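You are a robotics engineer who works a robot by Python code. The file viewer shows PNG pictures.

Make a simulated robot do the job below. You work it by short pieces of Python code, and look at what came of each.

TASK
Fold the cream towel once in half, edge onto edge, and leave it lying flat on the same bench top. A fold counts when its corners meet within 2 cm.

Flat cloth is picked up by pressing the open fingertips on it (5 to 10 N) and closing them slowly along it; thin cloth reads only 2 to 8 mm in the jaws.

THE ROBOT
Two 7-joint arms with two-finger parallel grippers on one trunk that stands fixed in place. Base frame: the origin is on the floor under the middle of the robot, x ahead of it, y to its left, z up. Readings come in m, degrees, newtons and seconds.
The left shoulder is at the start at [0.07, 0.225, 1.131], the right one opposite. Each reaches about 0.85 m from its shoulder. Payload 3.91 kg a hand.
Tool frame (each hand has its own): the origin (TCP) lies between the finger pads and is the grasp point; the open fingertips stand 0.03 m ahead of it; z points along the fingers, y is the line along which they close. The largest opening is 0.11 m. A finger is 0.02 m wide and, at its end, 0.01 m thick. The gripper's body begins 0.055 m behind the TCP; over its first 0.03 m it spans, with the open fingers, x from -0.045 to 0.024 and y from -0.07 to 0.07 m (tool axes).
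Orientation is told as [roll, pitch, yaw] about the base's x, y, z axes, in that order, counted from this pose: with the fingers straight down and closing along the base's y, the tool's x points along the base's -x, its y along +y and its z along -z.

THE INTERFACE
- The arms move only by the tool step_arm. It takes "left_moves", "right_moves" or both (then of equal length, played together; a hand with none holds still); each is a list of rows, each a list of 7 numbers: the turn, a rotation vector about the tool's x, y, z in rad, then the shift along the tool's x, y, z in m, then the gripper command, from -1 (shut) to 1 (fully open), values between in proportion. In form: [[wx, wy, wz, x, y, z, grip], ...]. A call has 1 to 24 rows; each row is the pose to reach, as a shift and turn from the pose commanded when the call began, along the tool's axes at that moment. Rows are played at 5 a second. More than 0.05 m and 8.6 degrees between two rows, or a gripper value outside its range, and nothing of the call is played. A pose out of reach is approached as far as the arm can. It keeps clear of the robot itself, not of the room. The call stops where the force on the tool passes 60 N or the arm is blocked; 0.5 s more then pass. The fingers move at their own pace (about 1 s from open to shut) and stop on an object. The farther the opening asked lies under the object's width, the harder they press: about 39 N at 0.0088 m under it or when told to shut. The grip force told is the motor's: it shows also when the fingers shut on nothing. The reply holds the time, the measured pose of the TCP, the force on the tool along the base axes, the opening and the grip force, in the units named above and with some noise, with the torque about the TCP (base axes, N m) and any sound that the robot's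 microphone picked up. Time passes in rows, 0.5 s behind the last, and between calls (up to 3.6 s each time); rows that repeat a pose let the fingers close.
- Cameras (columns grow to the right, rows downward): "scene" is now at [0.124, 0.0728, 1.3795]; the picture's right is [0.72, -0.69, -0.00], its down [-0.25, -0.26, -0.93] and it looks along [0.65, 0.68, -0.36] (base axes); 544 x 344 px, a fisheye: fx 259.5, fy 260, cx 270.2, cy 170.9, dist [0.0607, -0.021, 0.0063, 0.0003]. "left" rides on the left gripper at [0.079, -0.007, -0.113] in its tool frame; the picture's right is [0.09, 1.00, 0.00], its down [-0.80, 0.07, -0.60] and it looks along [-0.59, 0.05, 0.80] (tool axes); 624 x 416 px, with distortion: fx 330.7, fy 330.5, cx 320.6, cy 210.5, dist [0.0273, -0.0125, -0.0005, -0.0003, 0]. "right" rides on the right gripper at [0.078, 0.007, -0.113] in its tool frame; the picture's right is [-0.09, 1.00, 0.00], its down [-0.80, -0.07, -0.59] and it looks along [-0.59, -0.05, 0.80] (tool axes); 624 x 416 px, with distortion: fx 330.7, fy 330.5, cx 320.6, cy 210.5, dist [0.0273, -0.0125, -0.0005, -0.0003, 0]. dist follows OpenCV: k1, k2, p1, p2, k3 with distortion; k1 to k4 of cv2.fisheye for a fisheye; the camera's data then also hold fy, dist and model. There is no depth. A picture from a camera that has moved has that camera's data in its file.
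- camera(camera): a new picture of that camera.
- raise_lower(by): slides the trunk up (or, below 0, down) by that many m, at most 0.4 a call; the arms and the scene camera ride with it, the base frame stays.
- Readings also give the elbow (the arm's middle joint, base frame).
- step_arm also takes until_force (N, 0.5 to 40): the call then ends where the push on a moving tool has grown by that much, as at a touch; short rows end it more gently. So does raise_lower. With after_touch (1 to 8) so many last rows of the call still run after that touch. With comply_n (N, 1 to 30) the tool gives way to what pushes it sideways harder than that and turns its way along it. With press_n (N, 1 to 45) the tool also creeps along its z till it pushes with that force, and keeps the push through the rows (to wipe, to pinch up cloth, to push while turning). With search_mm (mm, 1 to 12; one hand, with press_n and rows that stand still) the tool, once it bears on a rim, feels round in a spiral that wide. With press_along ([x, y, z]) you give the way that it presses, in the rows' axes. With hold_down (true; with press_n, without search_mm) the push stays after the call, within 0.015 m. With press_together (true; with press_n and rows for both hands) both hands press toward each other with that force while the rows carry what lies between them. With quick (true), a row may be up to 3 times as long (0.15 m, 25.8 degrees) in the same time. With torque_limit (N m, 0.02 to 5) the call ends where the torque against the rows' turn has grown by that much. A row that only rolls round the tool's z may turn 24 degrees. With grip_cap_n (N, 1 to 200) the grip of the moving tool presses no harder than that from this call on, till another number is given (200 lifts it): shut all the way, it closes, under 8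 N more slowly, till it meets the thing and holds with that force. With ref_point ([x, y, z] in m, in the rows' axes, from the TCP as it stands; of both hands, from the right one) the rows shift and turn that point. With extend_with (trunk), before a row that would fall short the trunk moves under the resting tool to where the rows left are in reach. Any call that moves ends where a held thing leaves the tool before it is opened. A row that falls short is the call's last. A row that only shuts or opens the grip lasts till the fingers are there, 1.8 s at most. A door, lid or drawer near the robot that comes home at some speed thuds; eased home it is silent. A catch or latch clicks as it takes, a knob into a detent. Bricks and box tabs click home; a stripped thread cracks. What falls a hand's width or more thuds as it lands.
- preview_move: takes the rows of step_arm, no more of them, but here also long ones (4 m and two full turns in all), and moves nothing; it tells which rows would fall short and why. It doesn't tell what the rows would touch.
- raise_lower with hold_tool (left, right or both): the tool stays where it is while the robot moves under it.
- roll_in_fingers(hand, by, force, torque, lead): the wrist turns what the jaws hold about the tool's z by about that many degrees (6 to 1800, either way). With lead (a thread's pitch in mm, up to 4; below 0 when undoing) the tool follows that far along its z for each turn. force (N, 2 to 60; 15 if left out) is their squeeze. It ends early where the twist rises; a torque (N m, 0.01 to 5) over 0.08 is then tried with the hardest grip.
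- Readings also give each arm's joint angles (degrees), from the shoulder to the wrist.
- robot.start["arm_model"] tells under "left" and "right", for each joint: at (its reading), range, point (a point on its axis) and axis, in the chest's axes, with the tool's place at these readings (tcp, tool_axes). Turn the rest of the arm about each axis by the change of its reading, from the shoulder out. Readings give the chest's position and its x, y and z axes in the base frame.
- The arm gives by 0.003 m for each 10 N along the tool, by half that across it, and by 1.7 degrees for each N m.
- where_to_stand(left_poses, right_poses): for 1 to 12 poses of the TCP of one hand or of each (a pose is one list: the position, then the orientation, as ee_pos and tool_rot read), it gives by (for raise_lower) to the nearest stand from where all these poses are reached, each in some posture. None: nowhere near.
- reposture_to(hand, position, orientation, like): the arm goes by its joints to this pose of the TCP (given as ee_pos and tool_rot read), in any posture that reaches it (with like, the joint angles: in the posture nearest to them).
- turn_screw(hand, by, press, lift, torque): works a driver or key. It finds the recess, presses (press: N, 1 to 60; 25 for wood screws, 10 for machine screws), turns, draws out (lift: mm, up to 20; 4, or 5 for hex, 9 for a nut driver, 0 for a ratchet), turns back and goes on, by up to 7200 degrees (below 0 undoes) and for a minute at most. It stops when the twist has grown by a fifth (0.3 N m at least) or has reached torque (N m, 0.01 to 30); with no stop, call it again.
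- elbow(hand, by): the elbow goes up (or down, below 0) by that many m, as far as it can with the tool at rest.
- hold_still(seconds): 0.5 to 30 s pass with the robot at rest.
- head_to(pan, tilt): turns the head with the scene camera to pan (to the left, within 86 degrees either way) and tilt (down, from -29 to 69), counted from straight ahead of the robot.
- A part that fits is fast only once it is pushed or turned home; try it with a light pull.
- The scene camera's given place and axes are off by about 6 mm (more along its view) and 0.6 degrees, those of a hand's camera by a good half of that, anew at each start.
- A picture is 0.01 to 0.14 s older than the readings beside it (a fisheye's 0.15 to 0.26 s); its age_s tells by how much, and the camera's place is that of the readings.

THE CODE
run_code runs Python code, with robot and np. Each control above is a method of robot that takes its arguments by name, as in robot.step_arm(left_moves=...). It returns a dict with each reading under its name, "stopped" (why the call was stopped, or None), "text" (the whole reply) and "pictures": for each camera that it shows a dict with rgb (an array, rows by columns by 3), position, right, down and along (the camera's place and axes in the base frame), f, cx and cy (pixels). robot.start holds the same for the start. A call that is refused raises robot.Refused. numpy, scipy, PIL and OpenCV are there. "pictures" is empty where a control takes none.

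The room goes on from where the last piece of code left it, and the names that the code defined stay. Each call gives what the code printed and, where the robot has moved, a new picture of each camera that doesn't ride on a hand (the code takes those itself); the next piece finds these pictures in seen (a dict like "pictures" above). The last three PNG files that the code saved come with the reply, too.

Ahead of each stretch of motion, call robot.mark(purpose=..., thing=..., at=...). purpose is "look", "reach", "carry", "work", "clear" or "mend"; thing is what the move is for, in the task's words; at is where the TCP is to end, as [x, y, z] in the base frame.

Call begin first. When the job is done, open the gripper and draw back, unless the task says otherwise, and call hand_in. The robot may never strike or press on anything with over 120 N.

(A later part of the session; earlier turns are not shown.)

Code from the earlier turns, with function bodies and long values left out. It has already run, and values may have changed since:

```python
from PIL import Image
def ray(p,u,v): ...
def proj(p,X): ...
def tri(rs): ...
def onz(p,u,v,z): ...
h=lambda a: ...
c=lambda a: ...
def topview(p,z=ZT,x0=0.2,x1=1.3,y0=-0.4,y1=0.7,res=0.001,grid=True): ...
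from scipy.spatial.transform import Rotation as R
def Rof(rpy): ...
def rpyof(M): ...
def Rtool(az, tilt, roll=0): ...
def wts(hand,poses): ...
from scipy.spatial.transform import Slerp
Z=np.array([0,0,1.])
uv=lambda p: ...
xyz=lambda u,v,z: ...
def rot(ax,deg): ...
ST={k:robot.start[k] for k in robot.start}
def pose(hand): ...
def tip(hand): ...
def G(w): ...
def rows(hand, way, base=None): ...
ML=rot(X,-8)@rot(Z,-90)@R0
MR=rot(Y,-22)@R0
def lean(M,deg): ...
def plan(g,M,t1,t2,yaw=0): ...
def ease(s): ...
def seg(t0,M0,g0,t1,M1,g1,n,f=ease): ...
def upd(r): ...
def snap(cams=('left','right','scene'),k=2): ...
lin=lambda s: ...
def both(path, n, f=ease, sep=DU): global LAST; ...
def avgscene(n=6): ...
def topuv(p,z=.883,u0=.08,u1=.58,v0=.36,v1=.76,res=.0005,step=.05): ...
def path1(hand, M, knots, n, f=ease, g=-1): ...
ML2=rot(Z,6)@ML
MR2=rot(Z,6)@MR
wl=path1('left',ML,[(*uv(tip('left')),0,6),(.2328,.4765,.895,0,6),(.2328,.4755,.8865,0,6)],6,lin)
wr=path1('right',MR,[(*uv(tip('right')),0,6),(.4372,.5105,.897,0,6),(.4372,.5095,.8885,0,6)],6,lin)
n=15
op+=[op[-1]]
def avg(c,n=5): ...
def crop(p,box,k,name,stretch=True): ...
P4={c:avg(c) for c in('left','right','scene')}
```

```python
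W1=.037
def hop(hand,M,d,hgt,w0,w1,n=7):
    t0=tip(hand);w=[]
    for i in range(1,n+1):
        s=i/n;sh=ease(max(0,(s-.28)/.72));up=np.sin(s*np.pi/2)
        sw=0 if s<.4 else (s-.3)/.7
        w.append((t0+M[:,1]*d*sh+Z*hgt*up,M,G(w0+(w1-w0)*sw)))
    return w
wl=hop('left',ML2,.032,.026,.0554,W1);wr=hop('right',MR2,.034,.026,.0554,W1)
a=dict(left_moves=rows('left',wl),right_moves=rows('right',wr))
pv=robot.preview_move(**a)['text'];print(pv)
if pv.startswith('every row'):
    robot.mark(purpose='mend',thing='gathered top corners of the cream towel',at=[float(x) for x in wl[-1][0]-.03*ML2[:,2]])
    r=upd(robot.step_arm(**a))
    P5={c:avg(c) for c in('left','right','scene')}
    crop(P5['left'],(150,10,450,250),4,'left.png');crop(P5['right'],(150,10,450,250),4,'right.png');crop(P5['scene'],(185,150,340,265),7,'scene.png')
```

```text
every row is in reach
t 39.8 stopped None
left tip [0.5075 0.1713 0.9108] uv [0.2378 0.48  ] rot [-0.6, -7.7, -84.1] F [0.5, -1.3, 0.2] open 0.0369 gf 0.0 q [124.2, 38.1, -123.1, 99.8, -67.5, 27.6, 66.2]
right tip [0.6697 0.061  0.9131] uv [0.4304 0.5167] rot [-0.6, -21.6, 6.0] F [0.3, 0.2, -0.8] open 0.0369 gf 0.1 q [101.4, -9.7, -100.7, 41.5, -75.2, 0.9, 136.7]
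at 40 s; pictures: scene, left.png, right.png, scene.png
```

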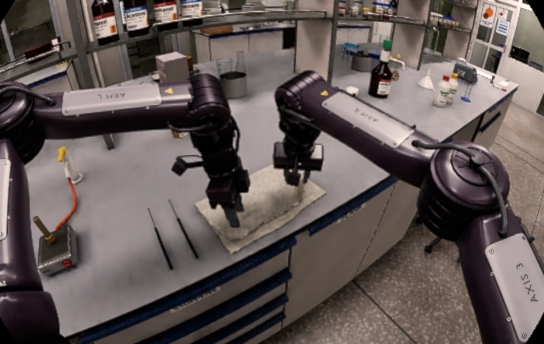

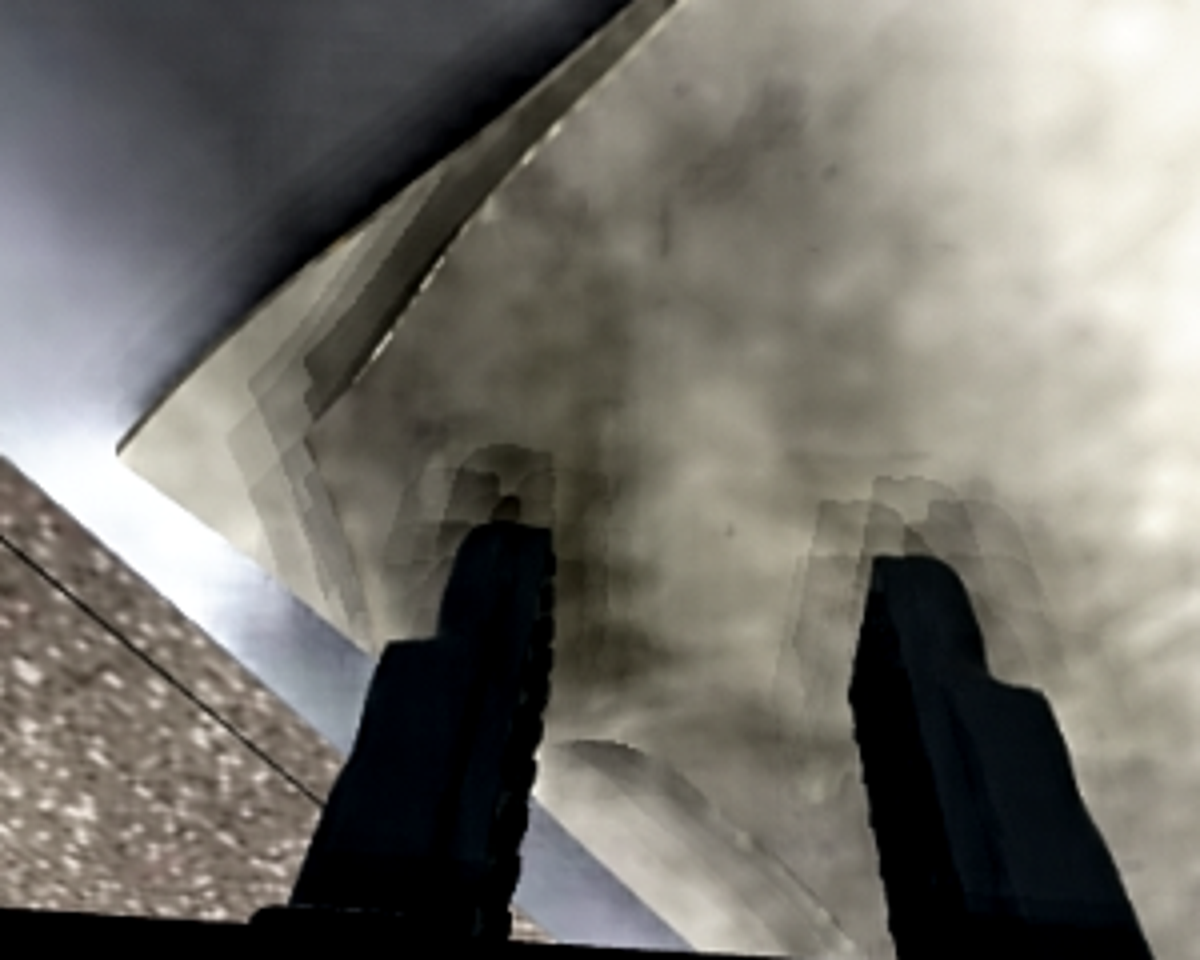

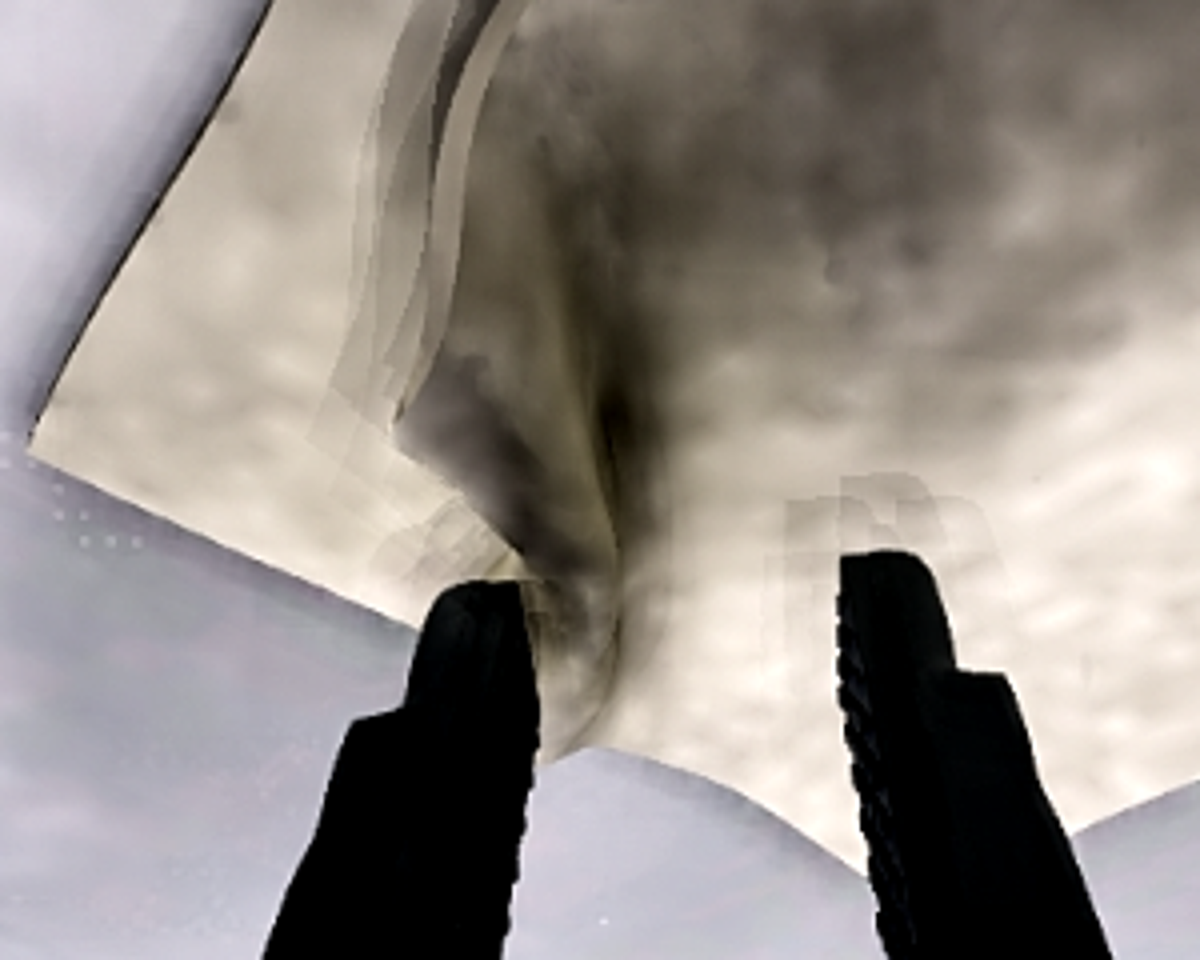

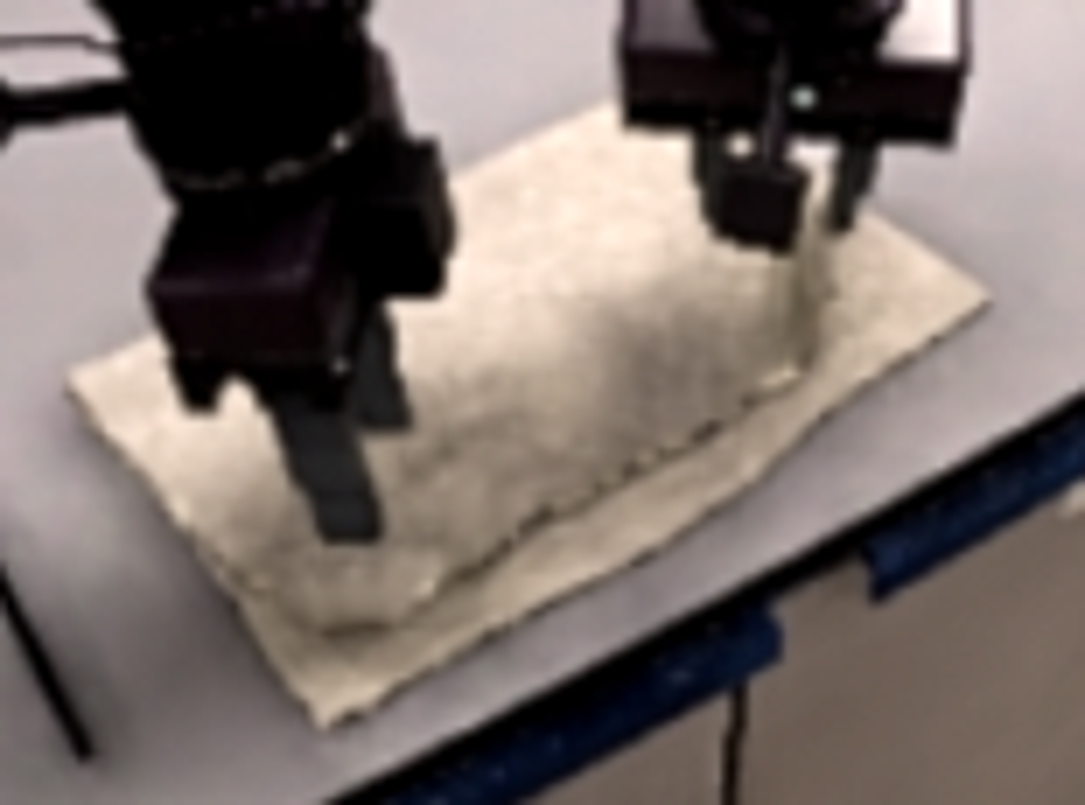

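```python
cc=lambda a,box=(150,10),k=4:(box[0]+(a[0]+.5)/k-.5,box[1]+(a[1]+.5)/k-.5)
print('right tip tri',[(uv(x).round(4),e) for x,e in [tri([ray(P4['right'],*cc((490,537),(200,10))),ray(P5['right'],*cc((397,435)))])]])
print('right low tri',[(uv(x).round(4),e) for x,e in [tri([ray(P4['right'],*cc((66,580),(200,10))),ray(P5['right'],*cc((28,455)))])]])
print('left low tri',[(uv(x).round(4),e) for x,e in [tri([ray(P4['left'],*cc((78,490),(210,30))),ray(P5['left'],*cc((117,457)))])]])
for z in(.884,.888,.892):
    a=onz(P5['left'],*cc((303,438)),z);b=onz(P5['right'],*cc((397,435)),z)
    print(z,uv(a).round(4),uv(b).round(4),(rot(Z,-6)@(a-tip('left'))).round(4),(rot(Z,-6)@(b-tip('right'))).round(4))
a=onz(P5['left'],*cc((117,457)),.884);b=onz(P5['right'],*cc((28,455)),.884)
print('low',uv(a).round(4),uv(b).round(4),(rot(Z,-6)@(a-tip('left'))).round(4),(rot(Z,-6)@(b-tip('right'))).round(4))
P6={c:avg(c) for c in('left','right','scene')}
crop(P6['left'],(150,10,450,250),4,'left.png');crop(P6['right'],(150,10,450,250),4,'right.png')
Image.fromarray(np.hstack([topuv(P6['left'],.887,.15,.30,.39,.56,.00025,.02),topuv(P6['right'],.887,.38,.53,.42,.59,.00025,.02)])).save('top.png')
```

```text
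right tip tri [(array([0.4464, 0.4839, 0.8888]), [0.0011, 0.0011])]
right low tri [(array([0.4873, 0.4548, 0.8854]), [0.0003, 0.0003])]
left low tri [(array([0.1875, 0.4224, 0.8848]), [0.0008, 0.0008])]
0.884 [0.1997 0.444  0.884 ] [0.4516 0.4867 0.884 ] [-0.0519  0.007  -0.0268] [-0.01   -0.0354 -0.0291]
0.888 [0.1986 0.4463 0.888 ] [0.4483 0.4848 0.888 ] [-0.0508  0.0093 -0.0228] [-0.0135 -0.034  -0.0251]
0.892 [0.1975 0.4487 0.892 ] [0.4451 0.4829 0.892 ] [-0.0496  0.0116 -0.0188] [-0.017  -0.0327 -0.0211]
low [0.188  0.4209 0.884 ] [0.4883 0.4551 0.884 ] [-0.0772  0.0015 -0.0268] [-0.0114 -0.0838 -0.0291]
at 40 s; pictures: left.png, right.png, top.png
```

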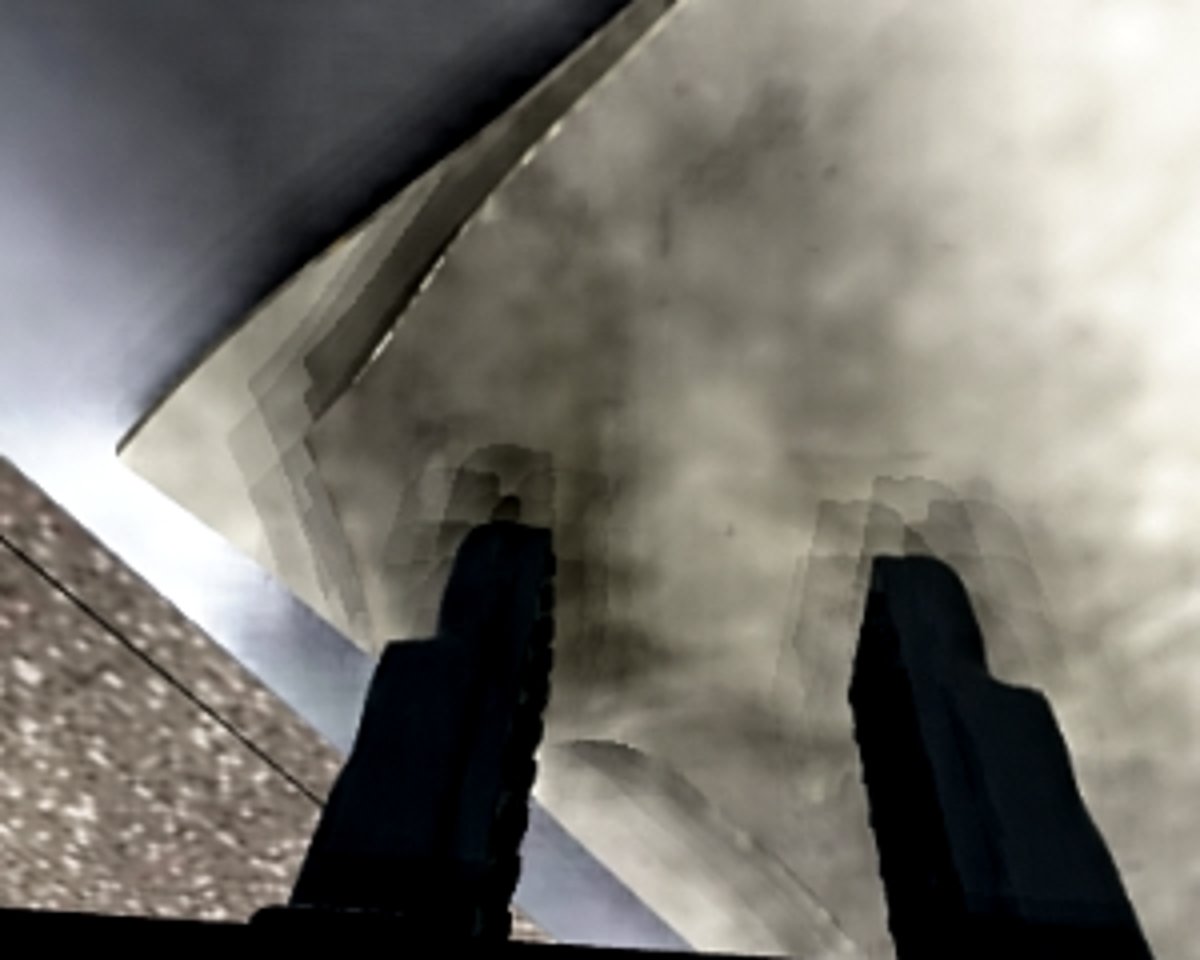

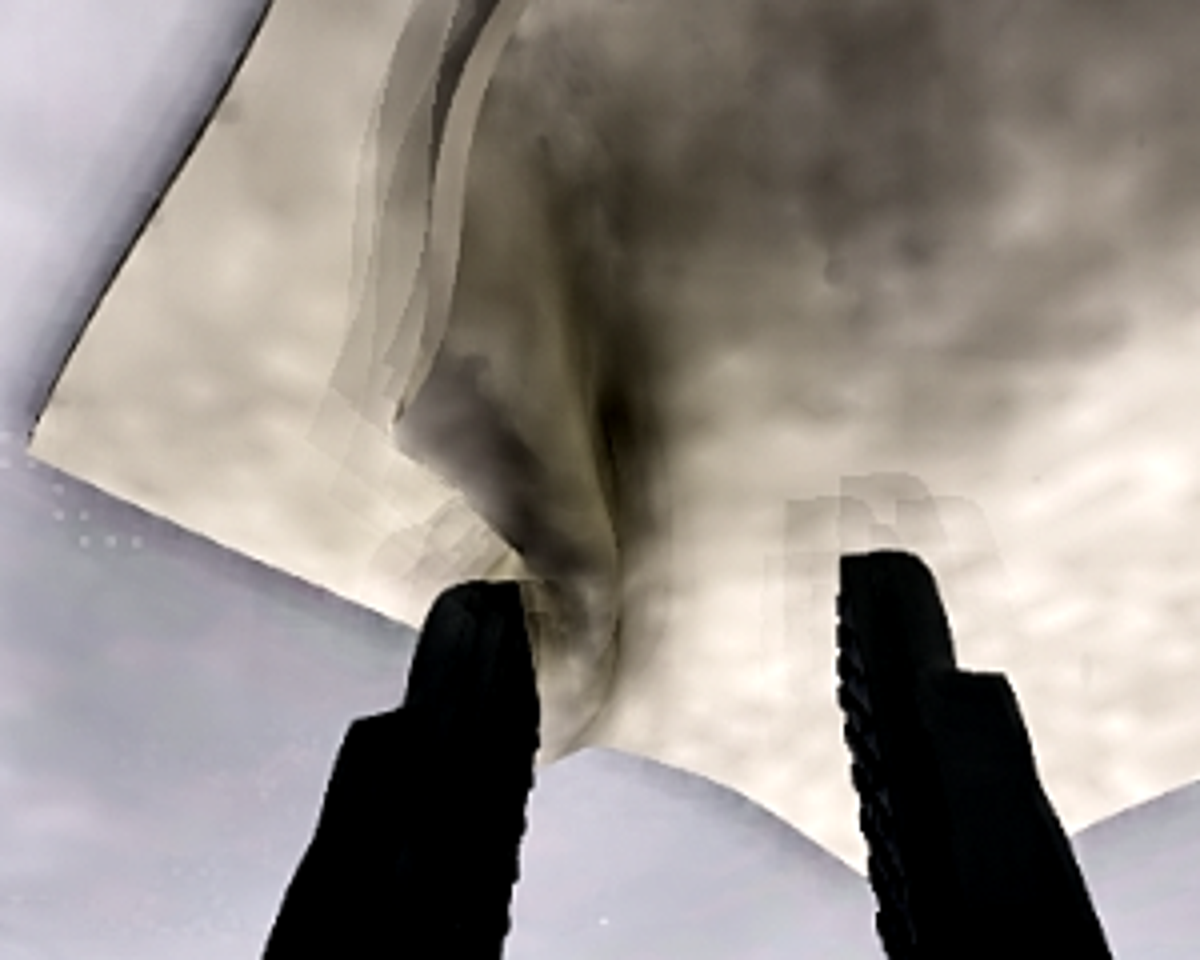

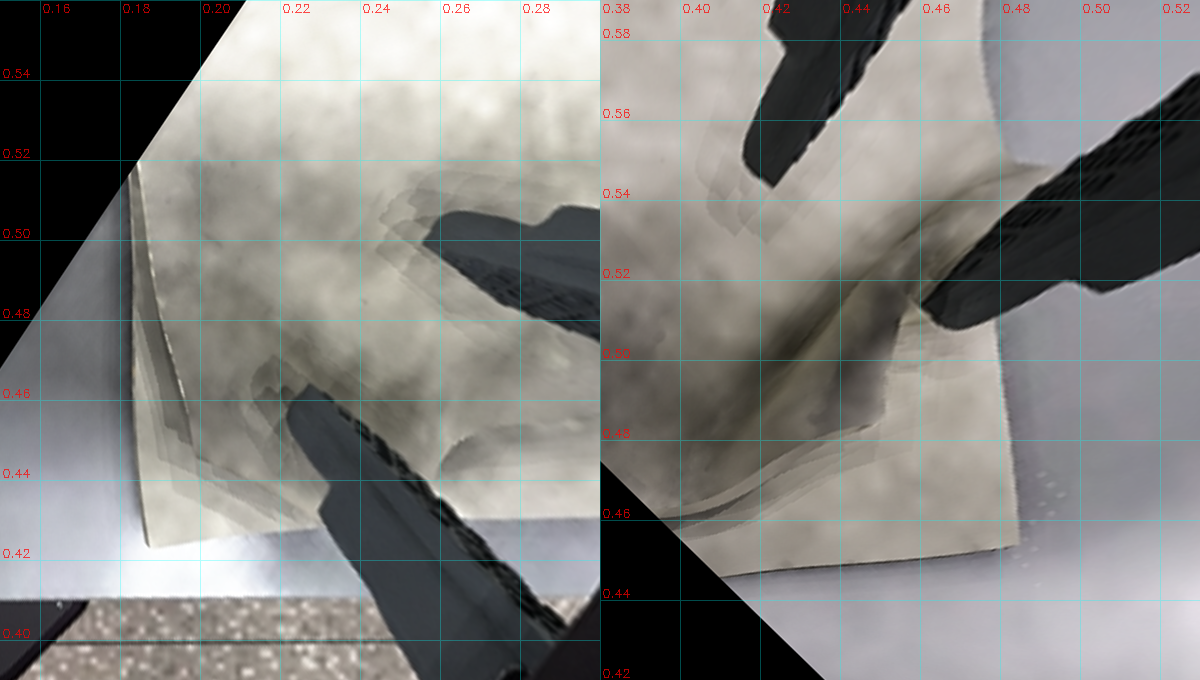

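```python
ML3=Rof([.8,-6,-71]);MR3=Rof([.8,-14,7])
tipL=xyz(.1985,.4465,.888);tipR=xyz(.447,.484,.888)
lowL=xyz(.1875,.4225,.885);lowR=xyz(.4873,.455,.885)
def hz(v): v=np.array([v[0],v[1],0]);return v/np.linalg.norm(v)
print('dirs',hz(tipL-lowL),hz(ML3[:,1]),hz(tipR-lowR),hz(MR3[:,1]))
tl=tipL+hz(ML3[:,1])*(.017+W1/2)-hz(ML3[:,0])*.005;tl[2]=.8855
tr=tipR+hz(MR3[:,1])*(.0145+W1/2)-hz(MR3[:,0])*.008;tr[2]=.887
def land(hand,t,M,n=7):
    t0=tip(hand);M0=pose(hand)[1];sl=Slerp([0,1],R.from_matrix([M0,M]));w=[]
    for i in range(1,n+1):
        s=ease(min(1,i/4));p=t0+(t-t0)*s;p[2]=t0[2]+(t[2]-t0[2])*(i/n)**1.6
        w.append((p,sl(s).as_matrix(),G(W1)))
    return w
wl=land('left',tl,ML3);wr=land('right',tr,MR3)
print(uv(tl),uv(tr))
a=dict(left_moves=rows('left',wl),right_moves=rows('right',wr))
pv=robot.preview_move(**a)['text'];print(pv)
pv2=robot.preview_move(right_moves=rows('right',[(tr,MR3,0),(tr-.027*MR3[:,1],MR3,0)]))['text'];print(pv2)
if pv.startswith('every row') and pv2.startswith('every row'):
    robot.mark(purpose='mend',thing='gathered top corners of the cream towel',at=[float(x) for x in tl-.03*ML3[:,2]])
    r=upd(robot.step_arm(until_force=3.5,**a))
    P7={c:avg(c) for c in('left','right','scene')}
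    crop(P7['left'],(150,10,450,250),4,'left.png');crop(P7['right'],(150,10,450,250),4,'right.png');crop(P7['scene'],(185,150,340,265),7,'scene.png')
```

```text
dirs [0.93742527 0.34818653 0.        ] [0.94504237 0.32694787 0.        ] [-0.16093372  0.98696522  0.        ] [-0.12522154  0.99212881  0.        ]
[0.21850956 0.47623801 0.8855    ] [0.42585245 0.51053295 0.887     ]
every row is in reach
every row is in reach
t 42.2 stopped stopped in row 7 (right hand): the force on the tool changed by as much as was asked; the commanded pose now lies on the row's line, as far along as the tool got
left tip [0.4908 0.1831 0.8897] uv [0.2175 0.4765] rot [0.6, -6.4, -70.8] F [-0.7, 0.5, 1.7] open 0.0369 gf 0.1 q [122.8, 41.8, -123.2, 106.1, -66.9, 20.2, 81.8]
right tip [0.6627 0.0597 0.8921] uv [0.4264 0.5108] rot [0.7, -14.1, 7.0] F [0.7, -1.8, 1.7] open 0.0372 gf 0.0 q [101.5, -16.8, -113.9, 29.6, -73.7, 20.4, 132.9]
at 42 s; pictures: scene, left.png, right.png, scene.png
```

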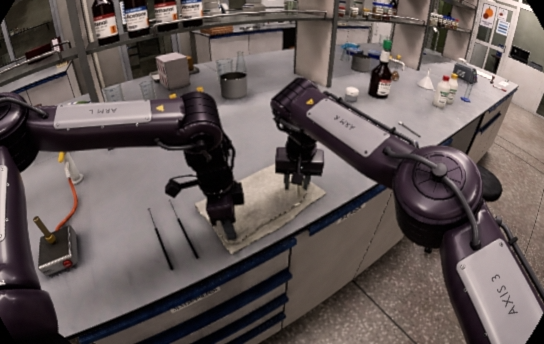

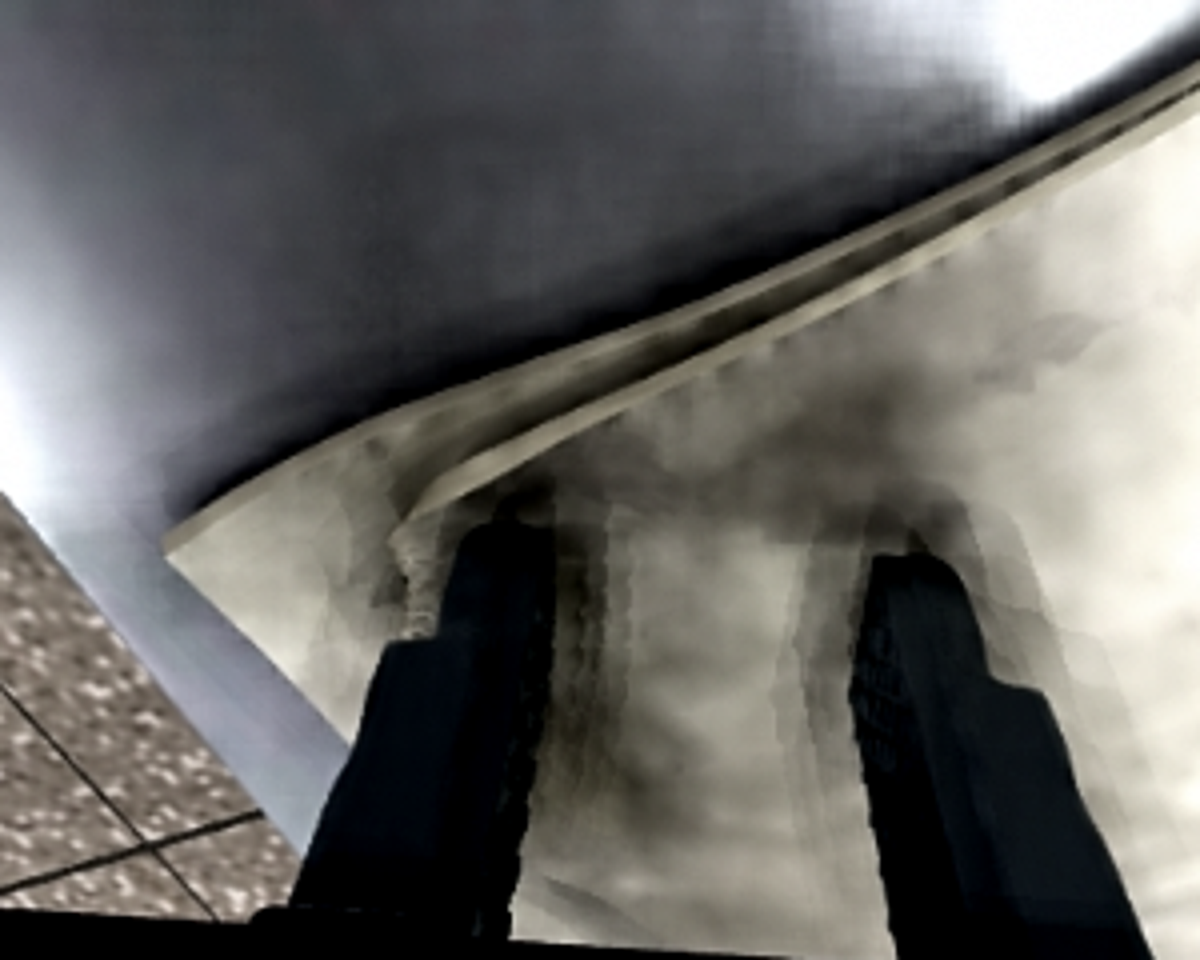

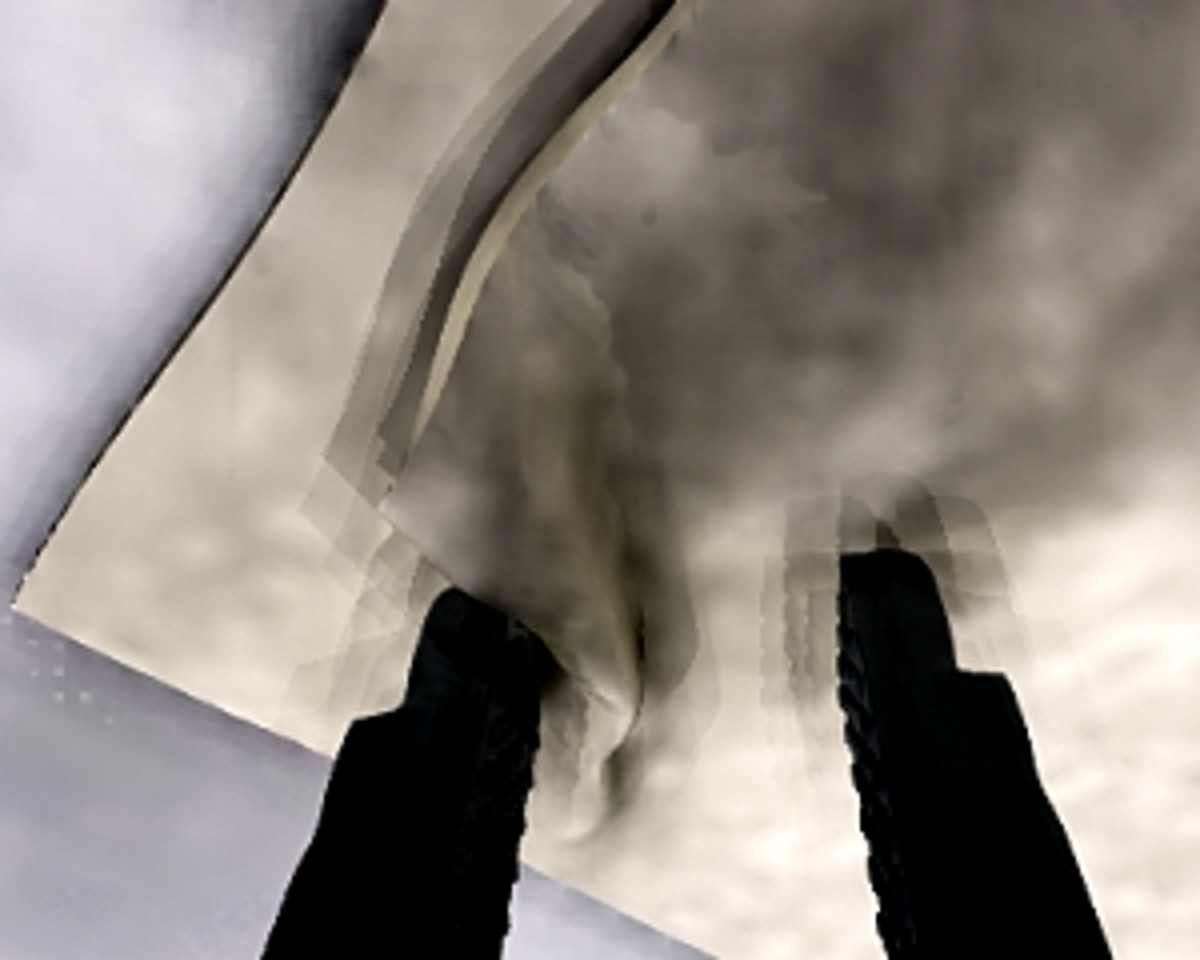

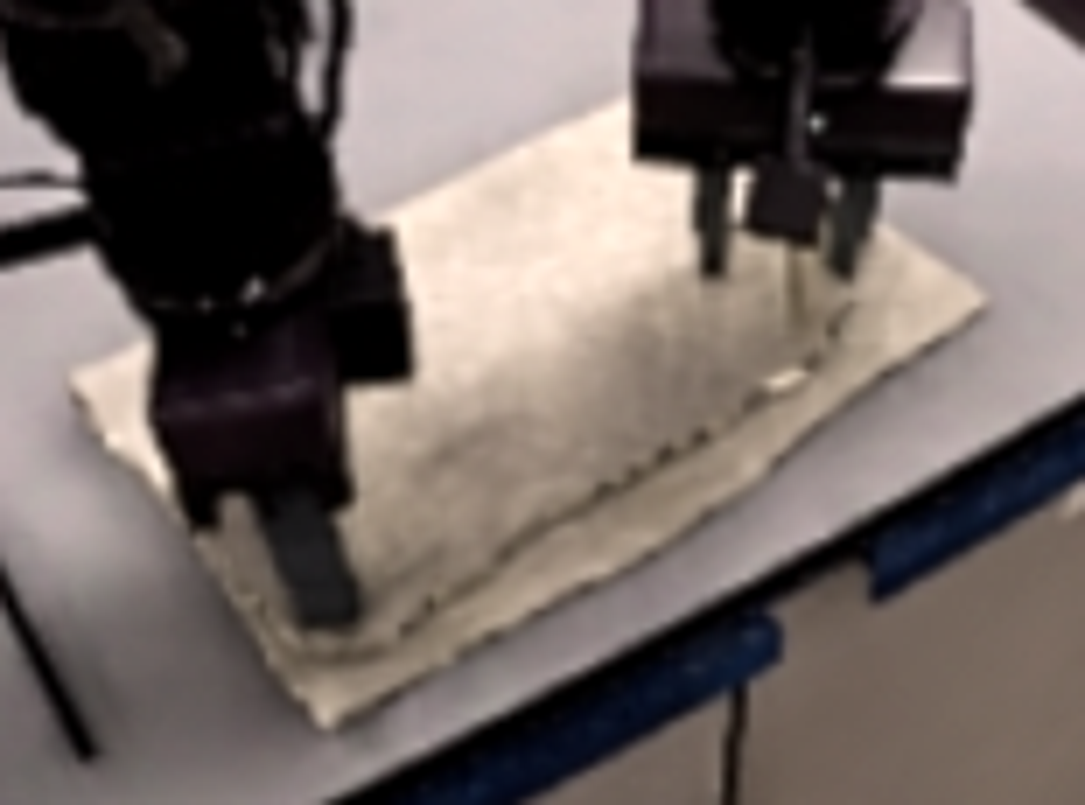

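```python
def stroke(w0,w1,n,still=3,tail=1):
    rws=[[0,0,0,0,0,0,G(w0)]]*still+[[0,0,0,0,-(w1-w0)/2*i/n,0,G(w0+(w1-w0)*i/n)] for i in range(1,n+1)]
    return rws+[rws[-1]]*tail
def look(bl=(150,10,450,250),br=(150,10,450,250)):
    Q={c:avg(c) for c in('left','right','scene')}
    crop(Q['left'],bl,4,'left.png');crop(Q['right'],br,4,'right.png');crop(Q['scene'],(185,150,340,265),7,'scene.png');return Q
robot.mark(purpose='mend',thing='stroke the right top corner of the cream towel flat',at=[float(x) for x in np.array(ST['right_ee_pos'])-.013*MR3[:,1]])
r=upd(robot.step_arm(right_moves=stroke(W1,.063,7),press_n=4))
P8=look()
```

```text
t 44.6 stopped None
left tip [0.4912 0.1842 0.8898] uv [0.217  0.4776] rot [0.6, -6.4, -70.8] F [0.3, -0.1, 2.2] open 0.0369 gf 0.1 q [122.8, 41.9, -123.3, 106.1, -66.8, 20.2, 81.7]
right tip [0.6641 0.0472 0.8867] uv [0.4362 0.503 ] rot [1.2, -14.3, 7.0] F [0.5, 2.0, 3.8] open 0.063 gf 0.0 q [101.2, -13.3, -112.1, 33.5, -73.1, 17.8, 133.4]
at 45 s; pictures: scene, left.png, right.png, scene.png
```

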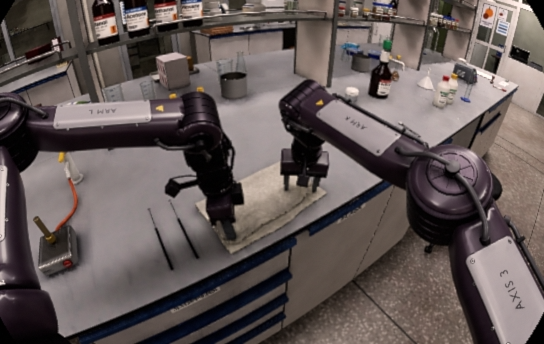

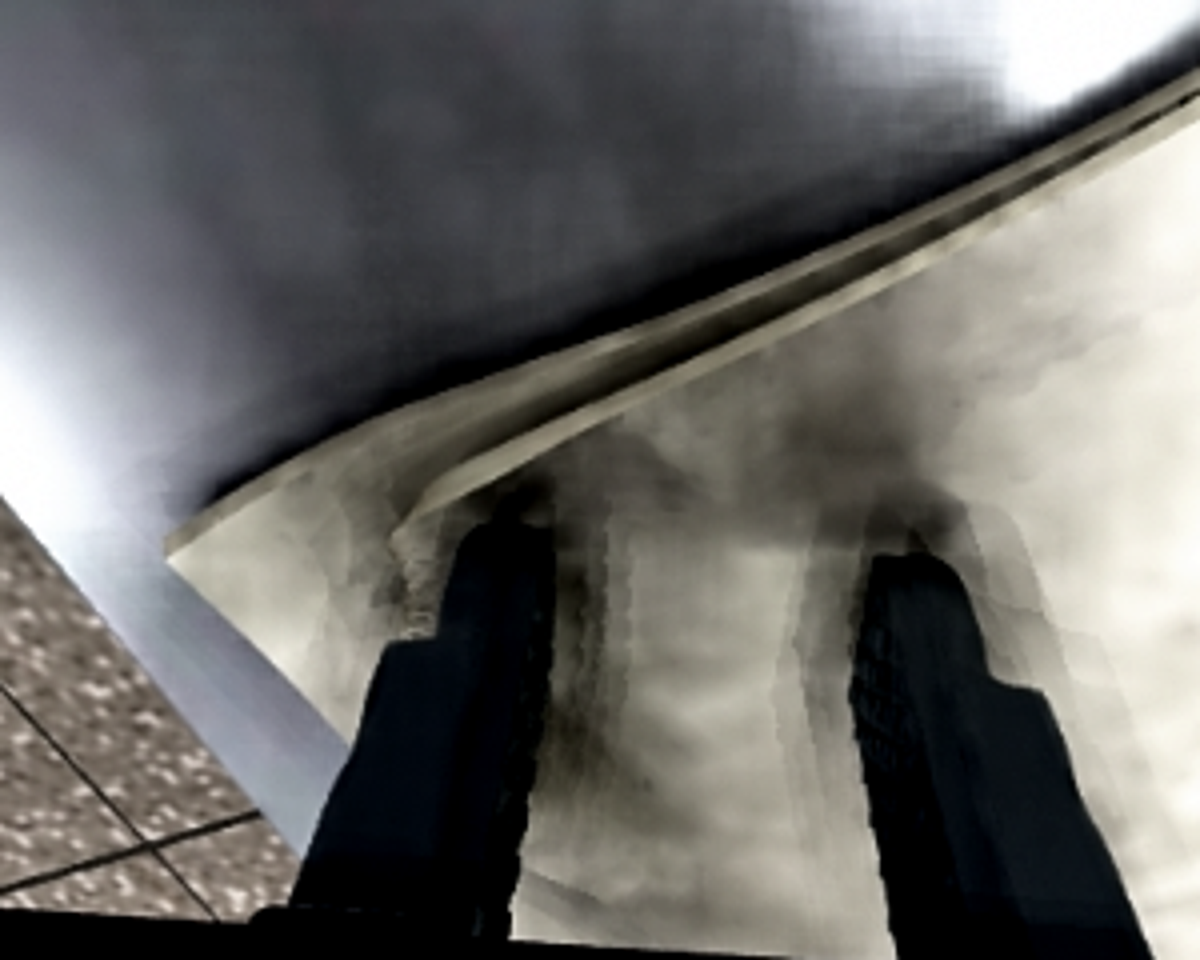

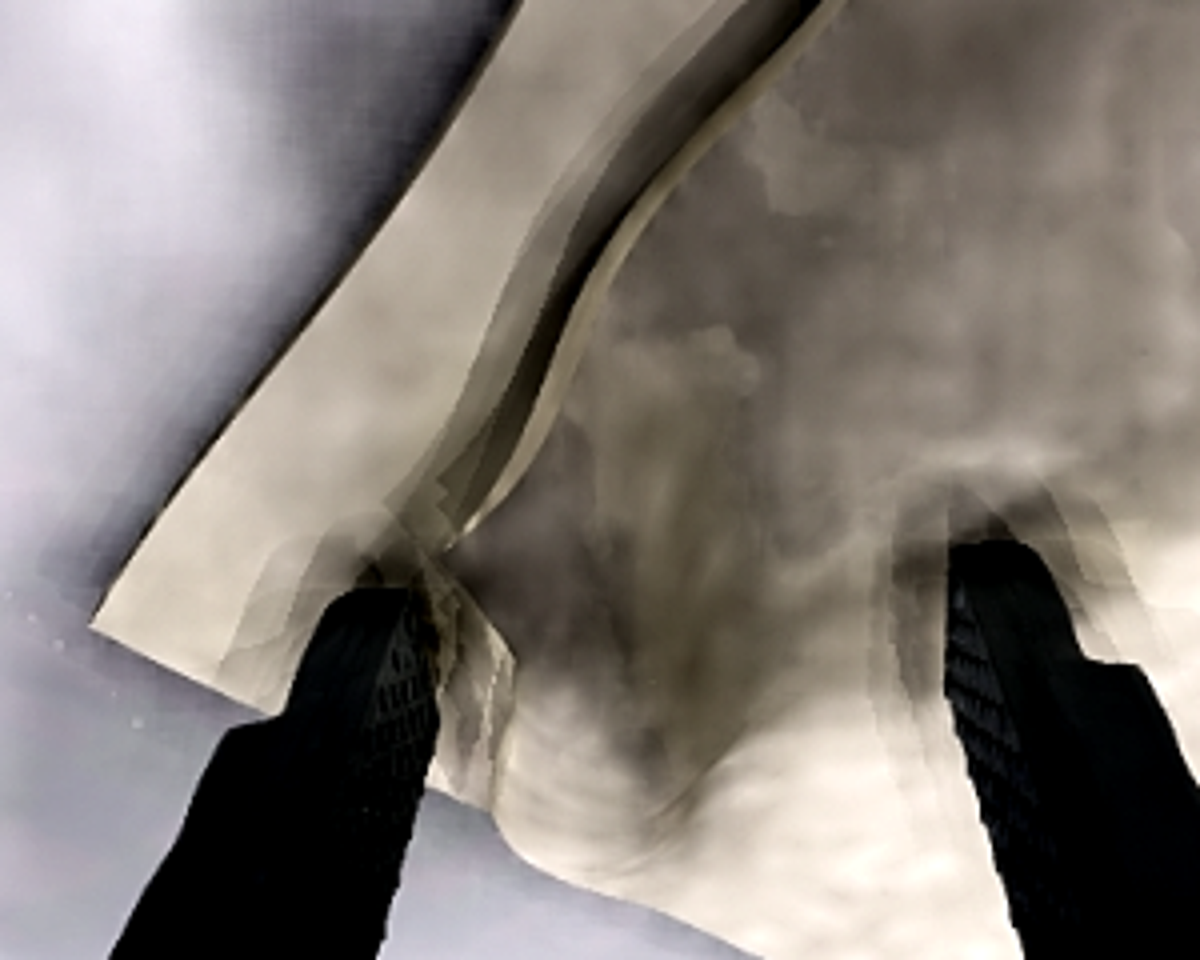

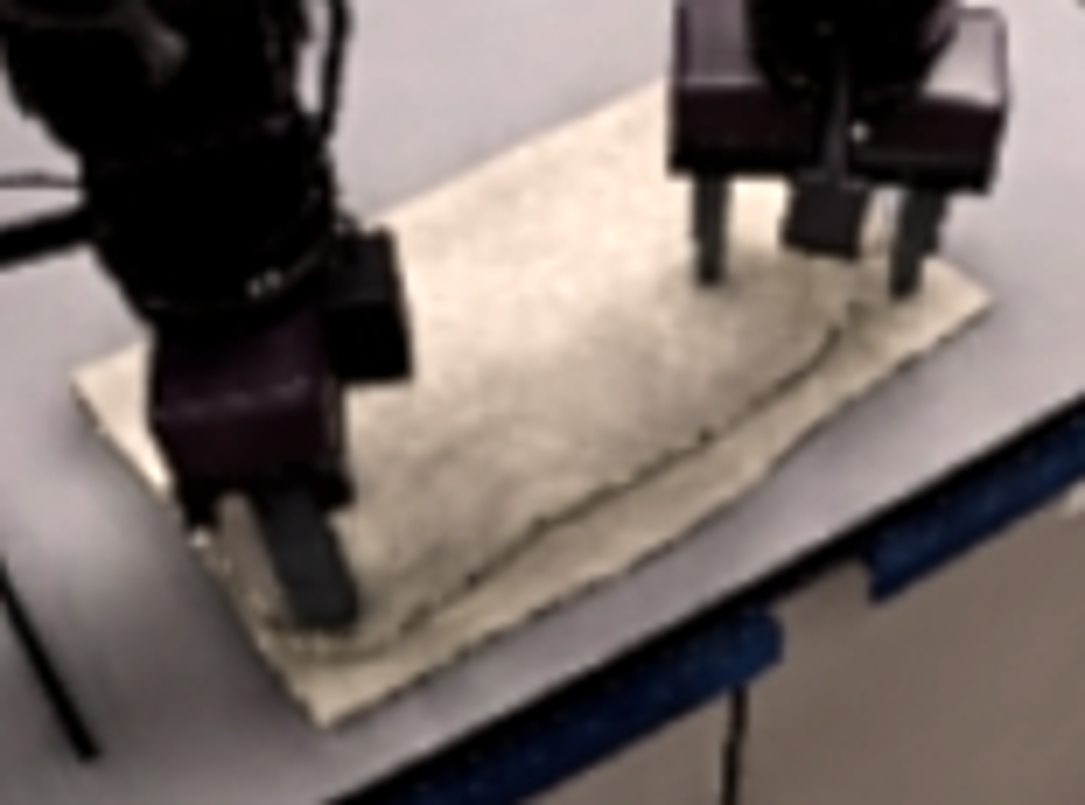

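```python
for z in(.886,.889): print(uv(onz(P8['right'],*cc((440,555)),z)).round(4))
print(uv(onz(P8['right'],*cc((90,627)),.885)).round(4))
robot.mark(purpose='mend',thing='tucked left top corner of the cream towel',at=[float(x) for x in np.array(ST['left_ee_pos'])+.0125*ML3[:,1]])
r=upd(robot.step_arm(left_moves=stroke(W1,.012,7,still=4),press_n=4))
P9=look()
```

```text
[0.4483 0.4769 0.886 ]
[0.4462 0.4755 0.889 ]
[0.4875 0.4552 0.885 ]
t 47.4 stopped None
left tip [0.5027 0.1861 0.8872] uv [0.2239 0.487 ] rot [1.0, -6.4, -71.0] F [-1.2, -0.3, 4.6] open 0.012 gf 0.7 q [122.0, 41.2, -123.5, 103.7, -66.6, 20.3, 79.9]
right tip [0.664  0.0467 0.8869] uv [0.4365 0.5025] rot [1.2, -14.3, 7.0] F [0.3, 0.2, 2.7] open 0.063 gf 0.3 q [101.2, -13.3, -112.1, 33.4, -73.1, 17.9, 133.4]
at 47 s; pictures: scene, left.png, right.png, scene.png
```

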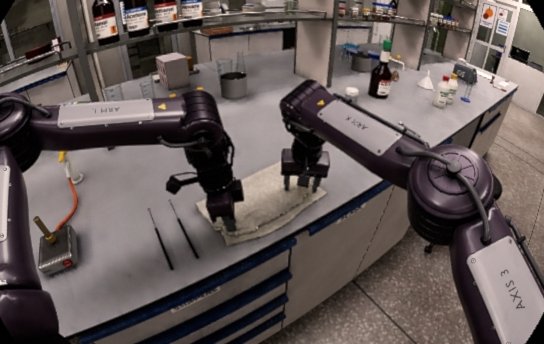

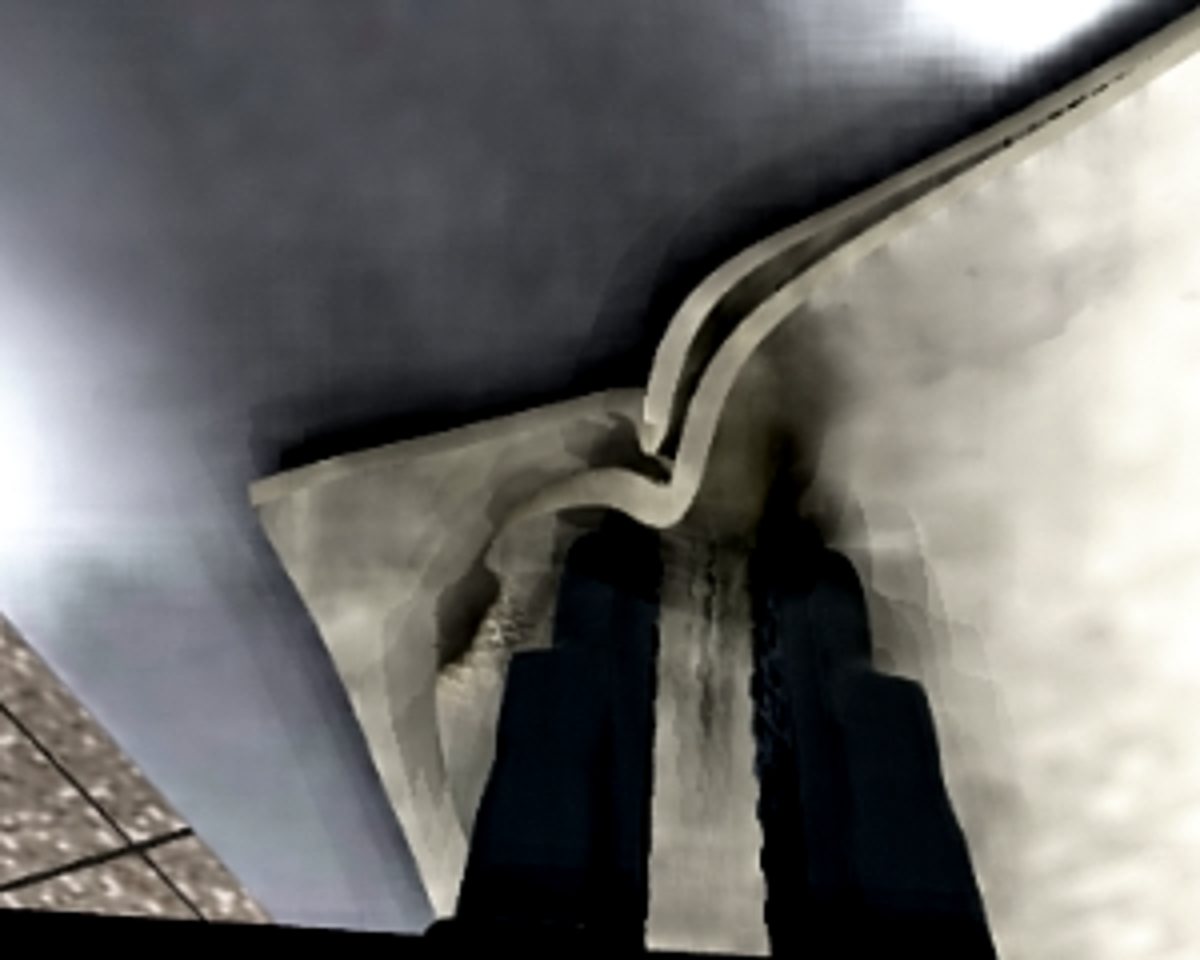

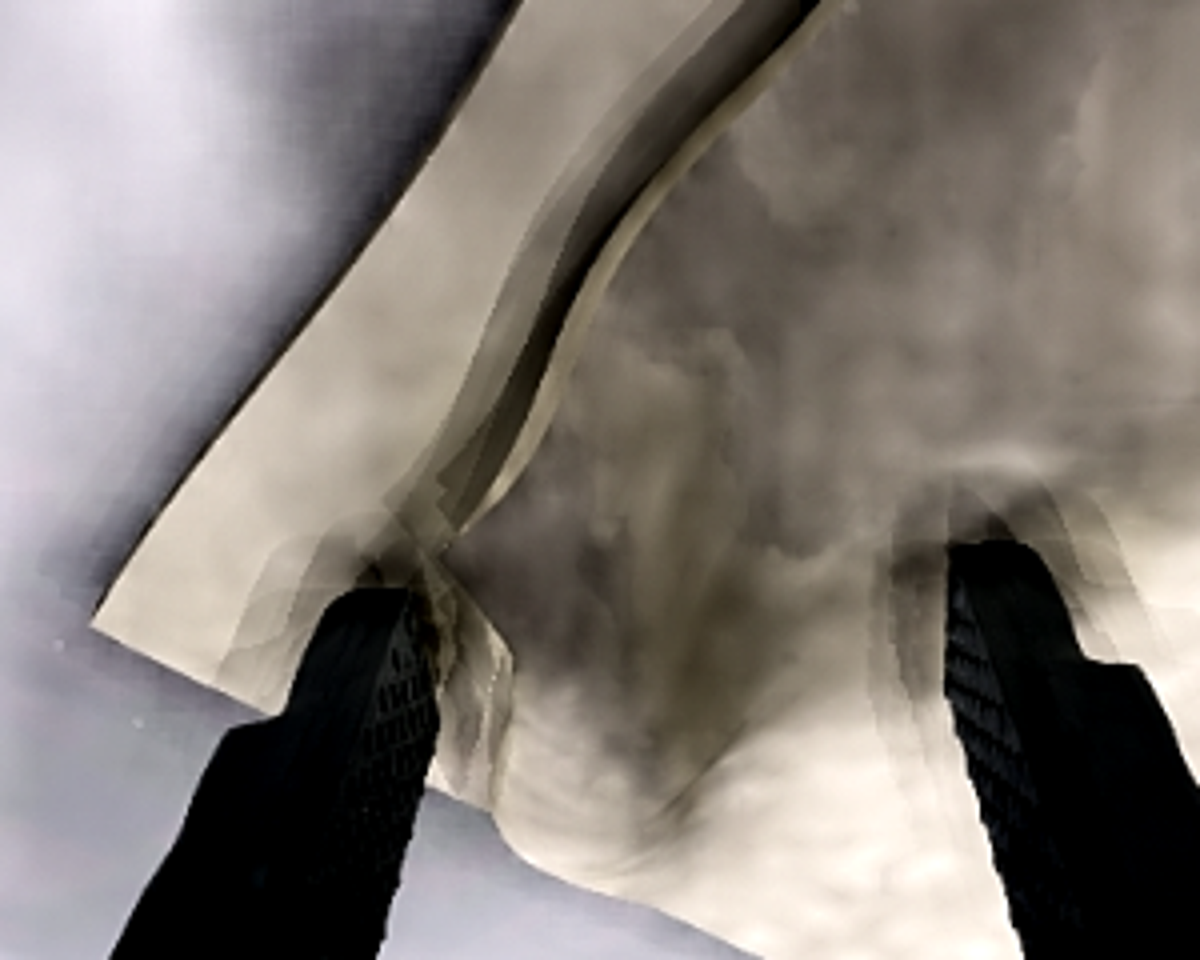

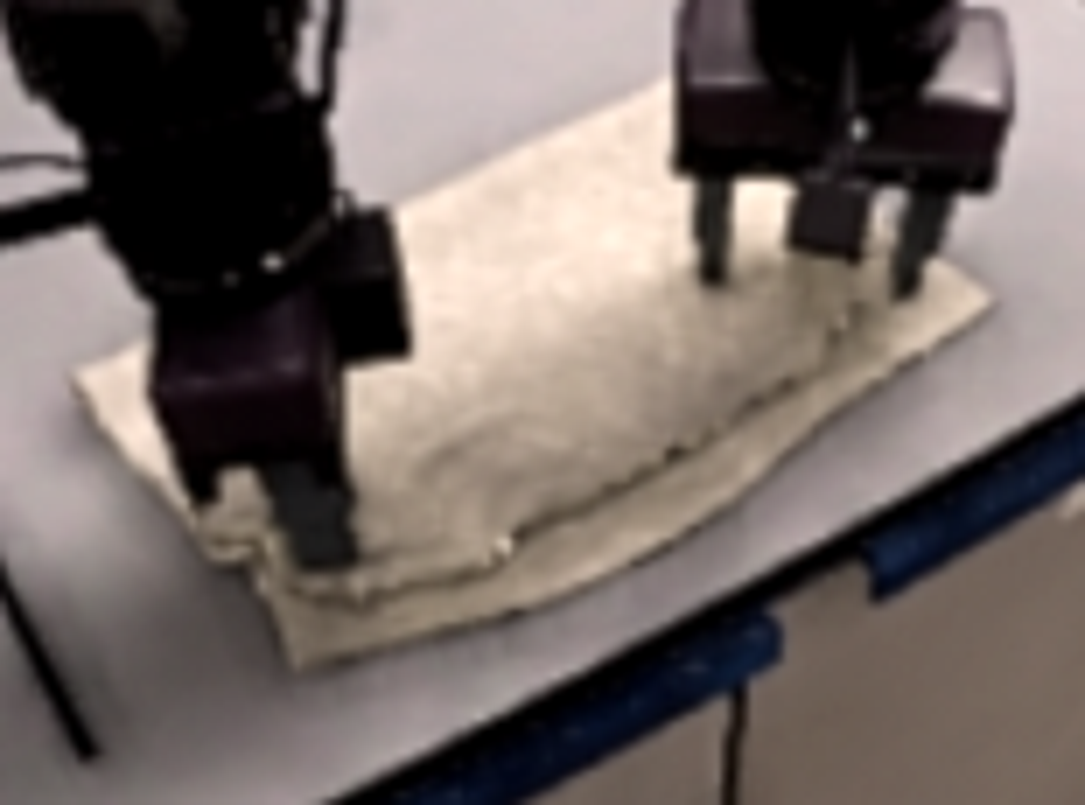

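```python
robot.mark(purpose='mend',thing='lay the left corner of the cream towel back flat',at=[float(x) for x in np.array(ST['left_ee_pos'])-.0135*ML3[:,1]])
r=upd(robot.step_arm(left_moves=stroke(.012,.039,7,still=0),press_n=4))
P10=look()
Image.fromarray(np.hstack([topuv(P10['left'],.887,.15,.30,.39,.56,.00025,.02),topuv(P10['right'],.887,.38,.53,.42,.59,.00025,.02)])).save('top.png')
```

```text
t 49.1 stopped None
left tip [0.491  0.183  0.8884] uv [0.2178 0.4766] rot [1.2, -6.5, -71.0] F [2.7, 0.1, 5.5] open 0.039 gf 0.1 q [122.3, 42.4, -122.7, 106.5, -66.8, 19.3, 81.6]
right tip [0.664  0.0468 0.8867] uv [0.4364 0.5026] rot [1.2, -14.2, 7.0] F [-0.1, 0.8, 3.1] open 0.0631 gf 0.5 q [101.2, -13.2, -112.1, 33.5, -73.1, 17.9, 133.4]
at 49 s; pictures: scene, right.png, scene.png, top.png
```

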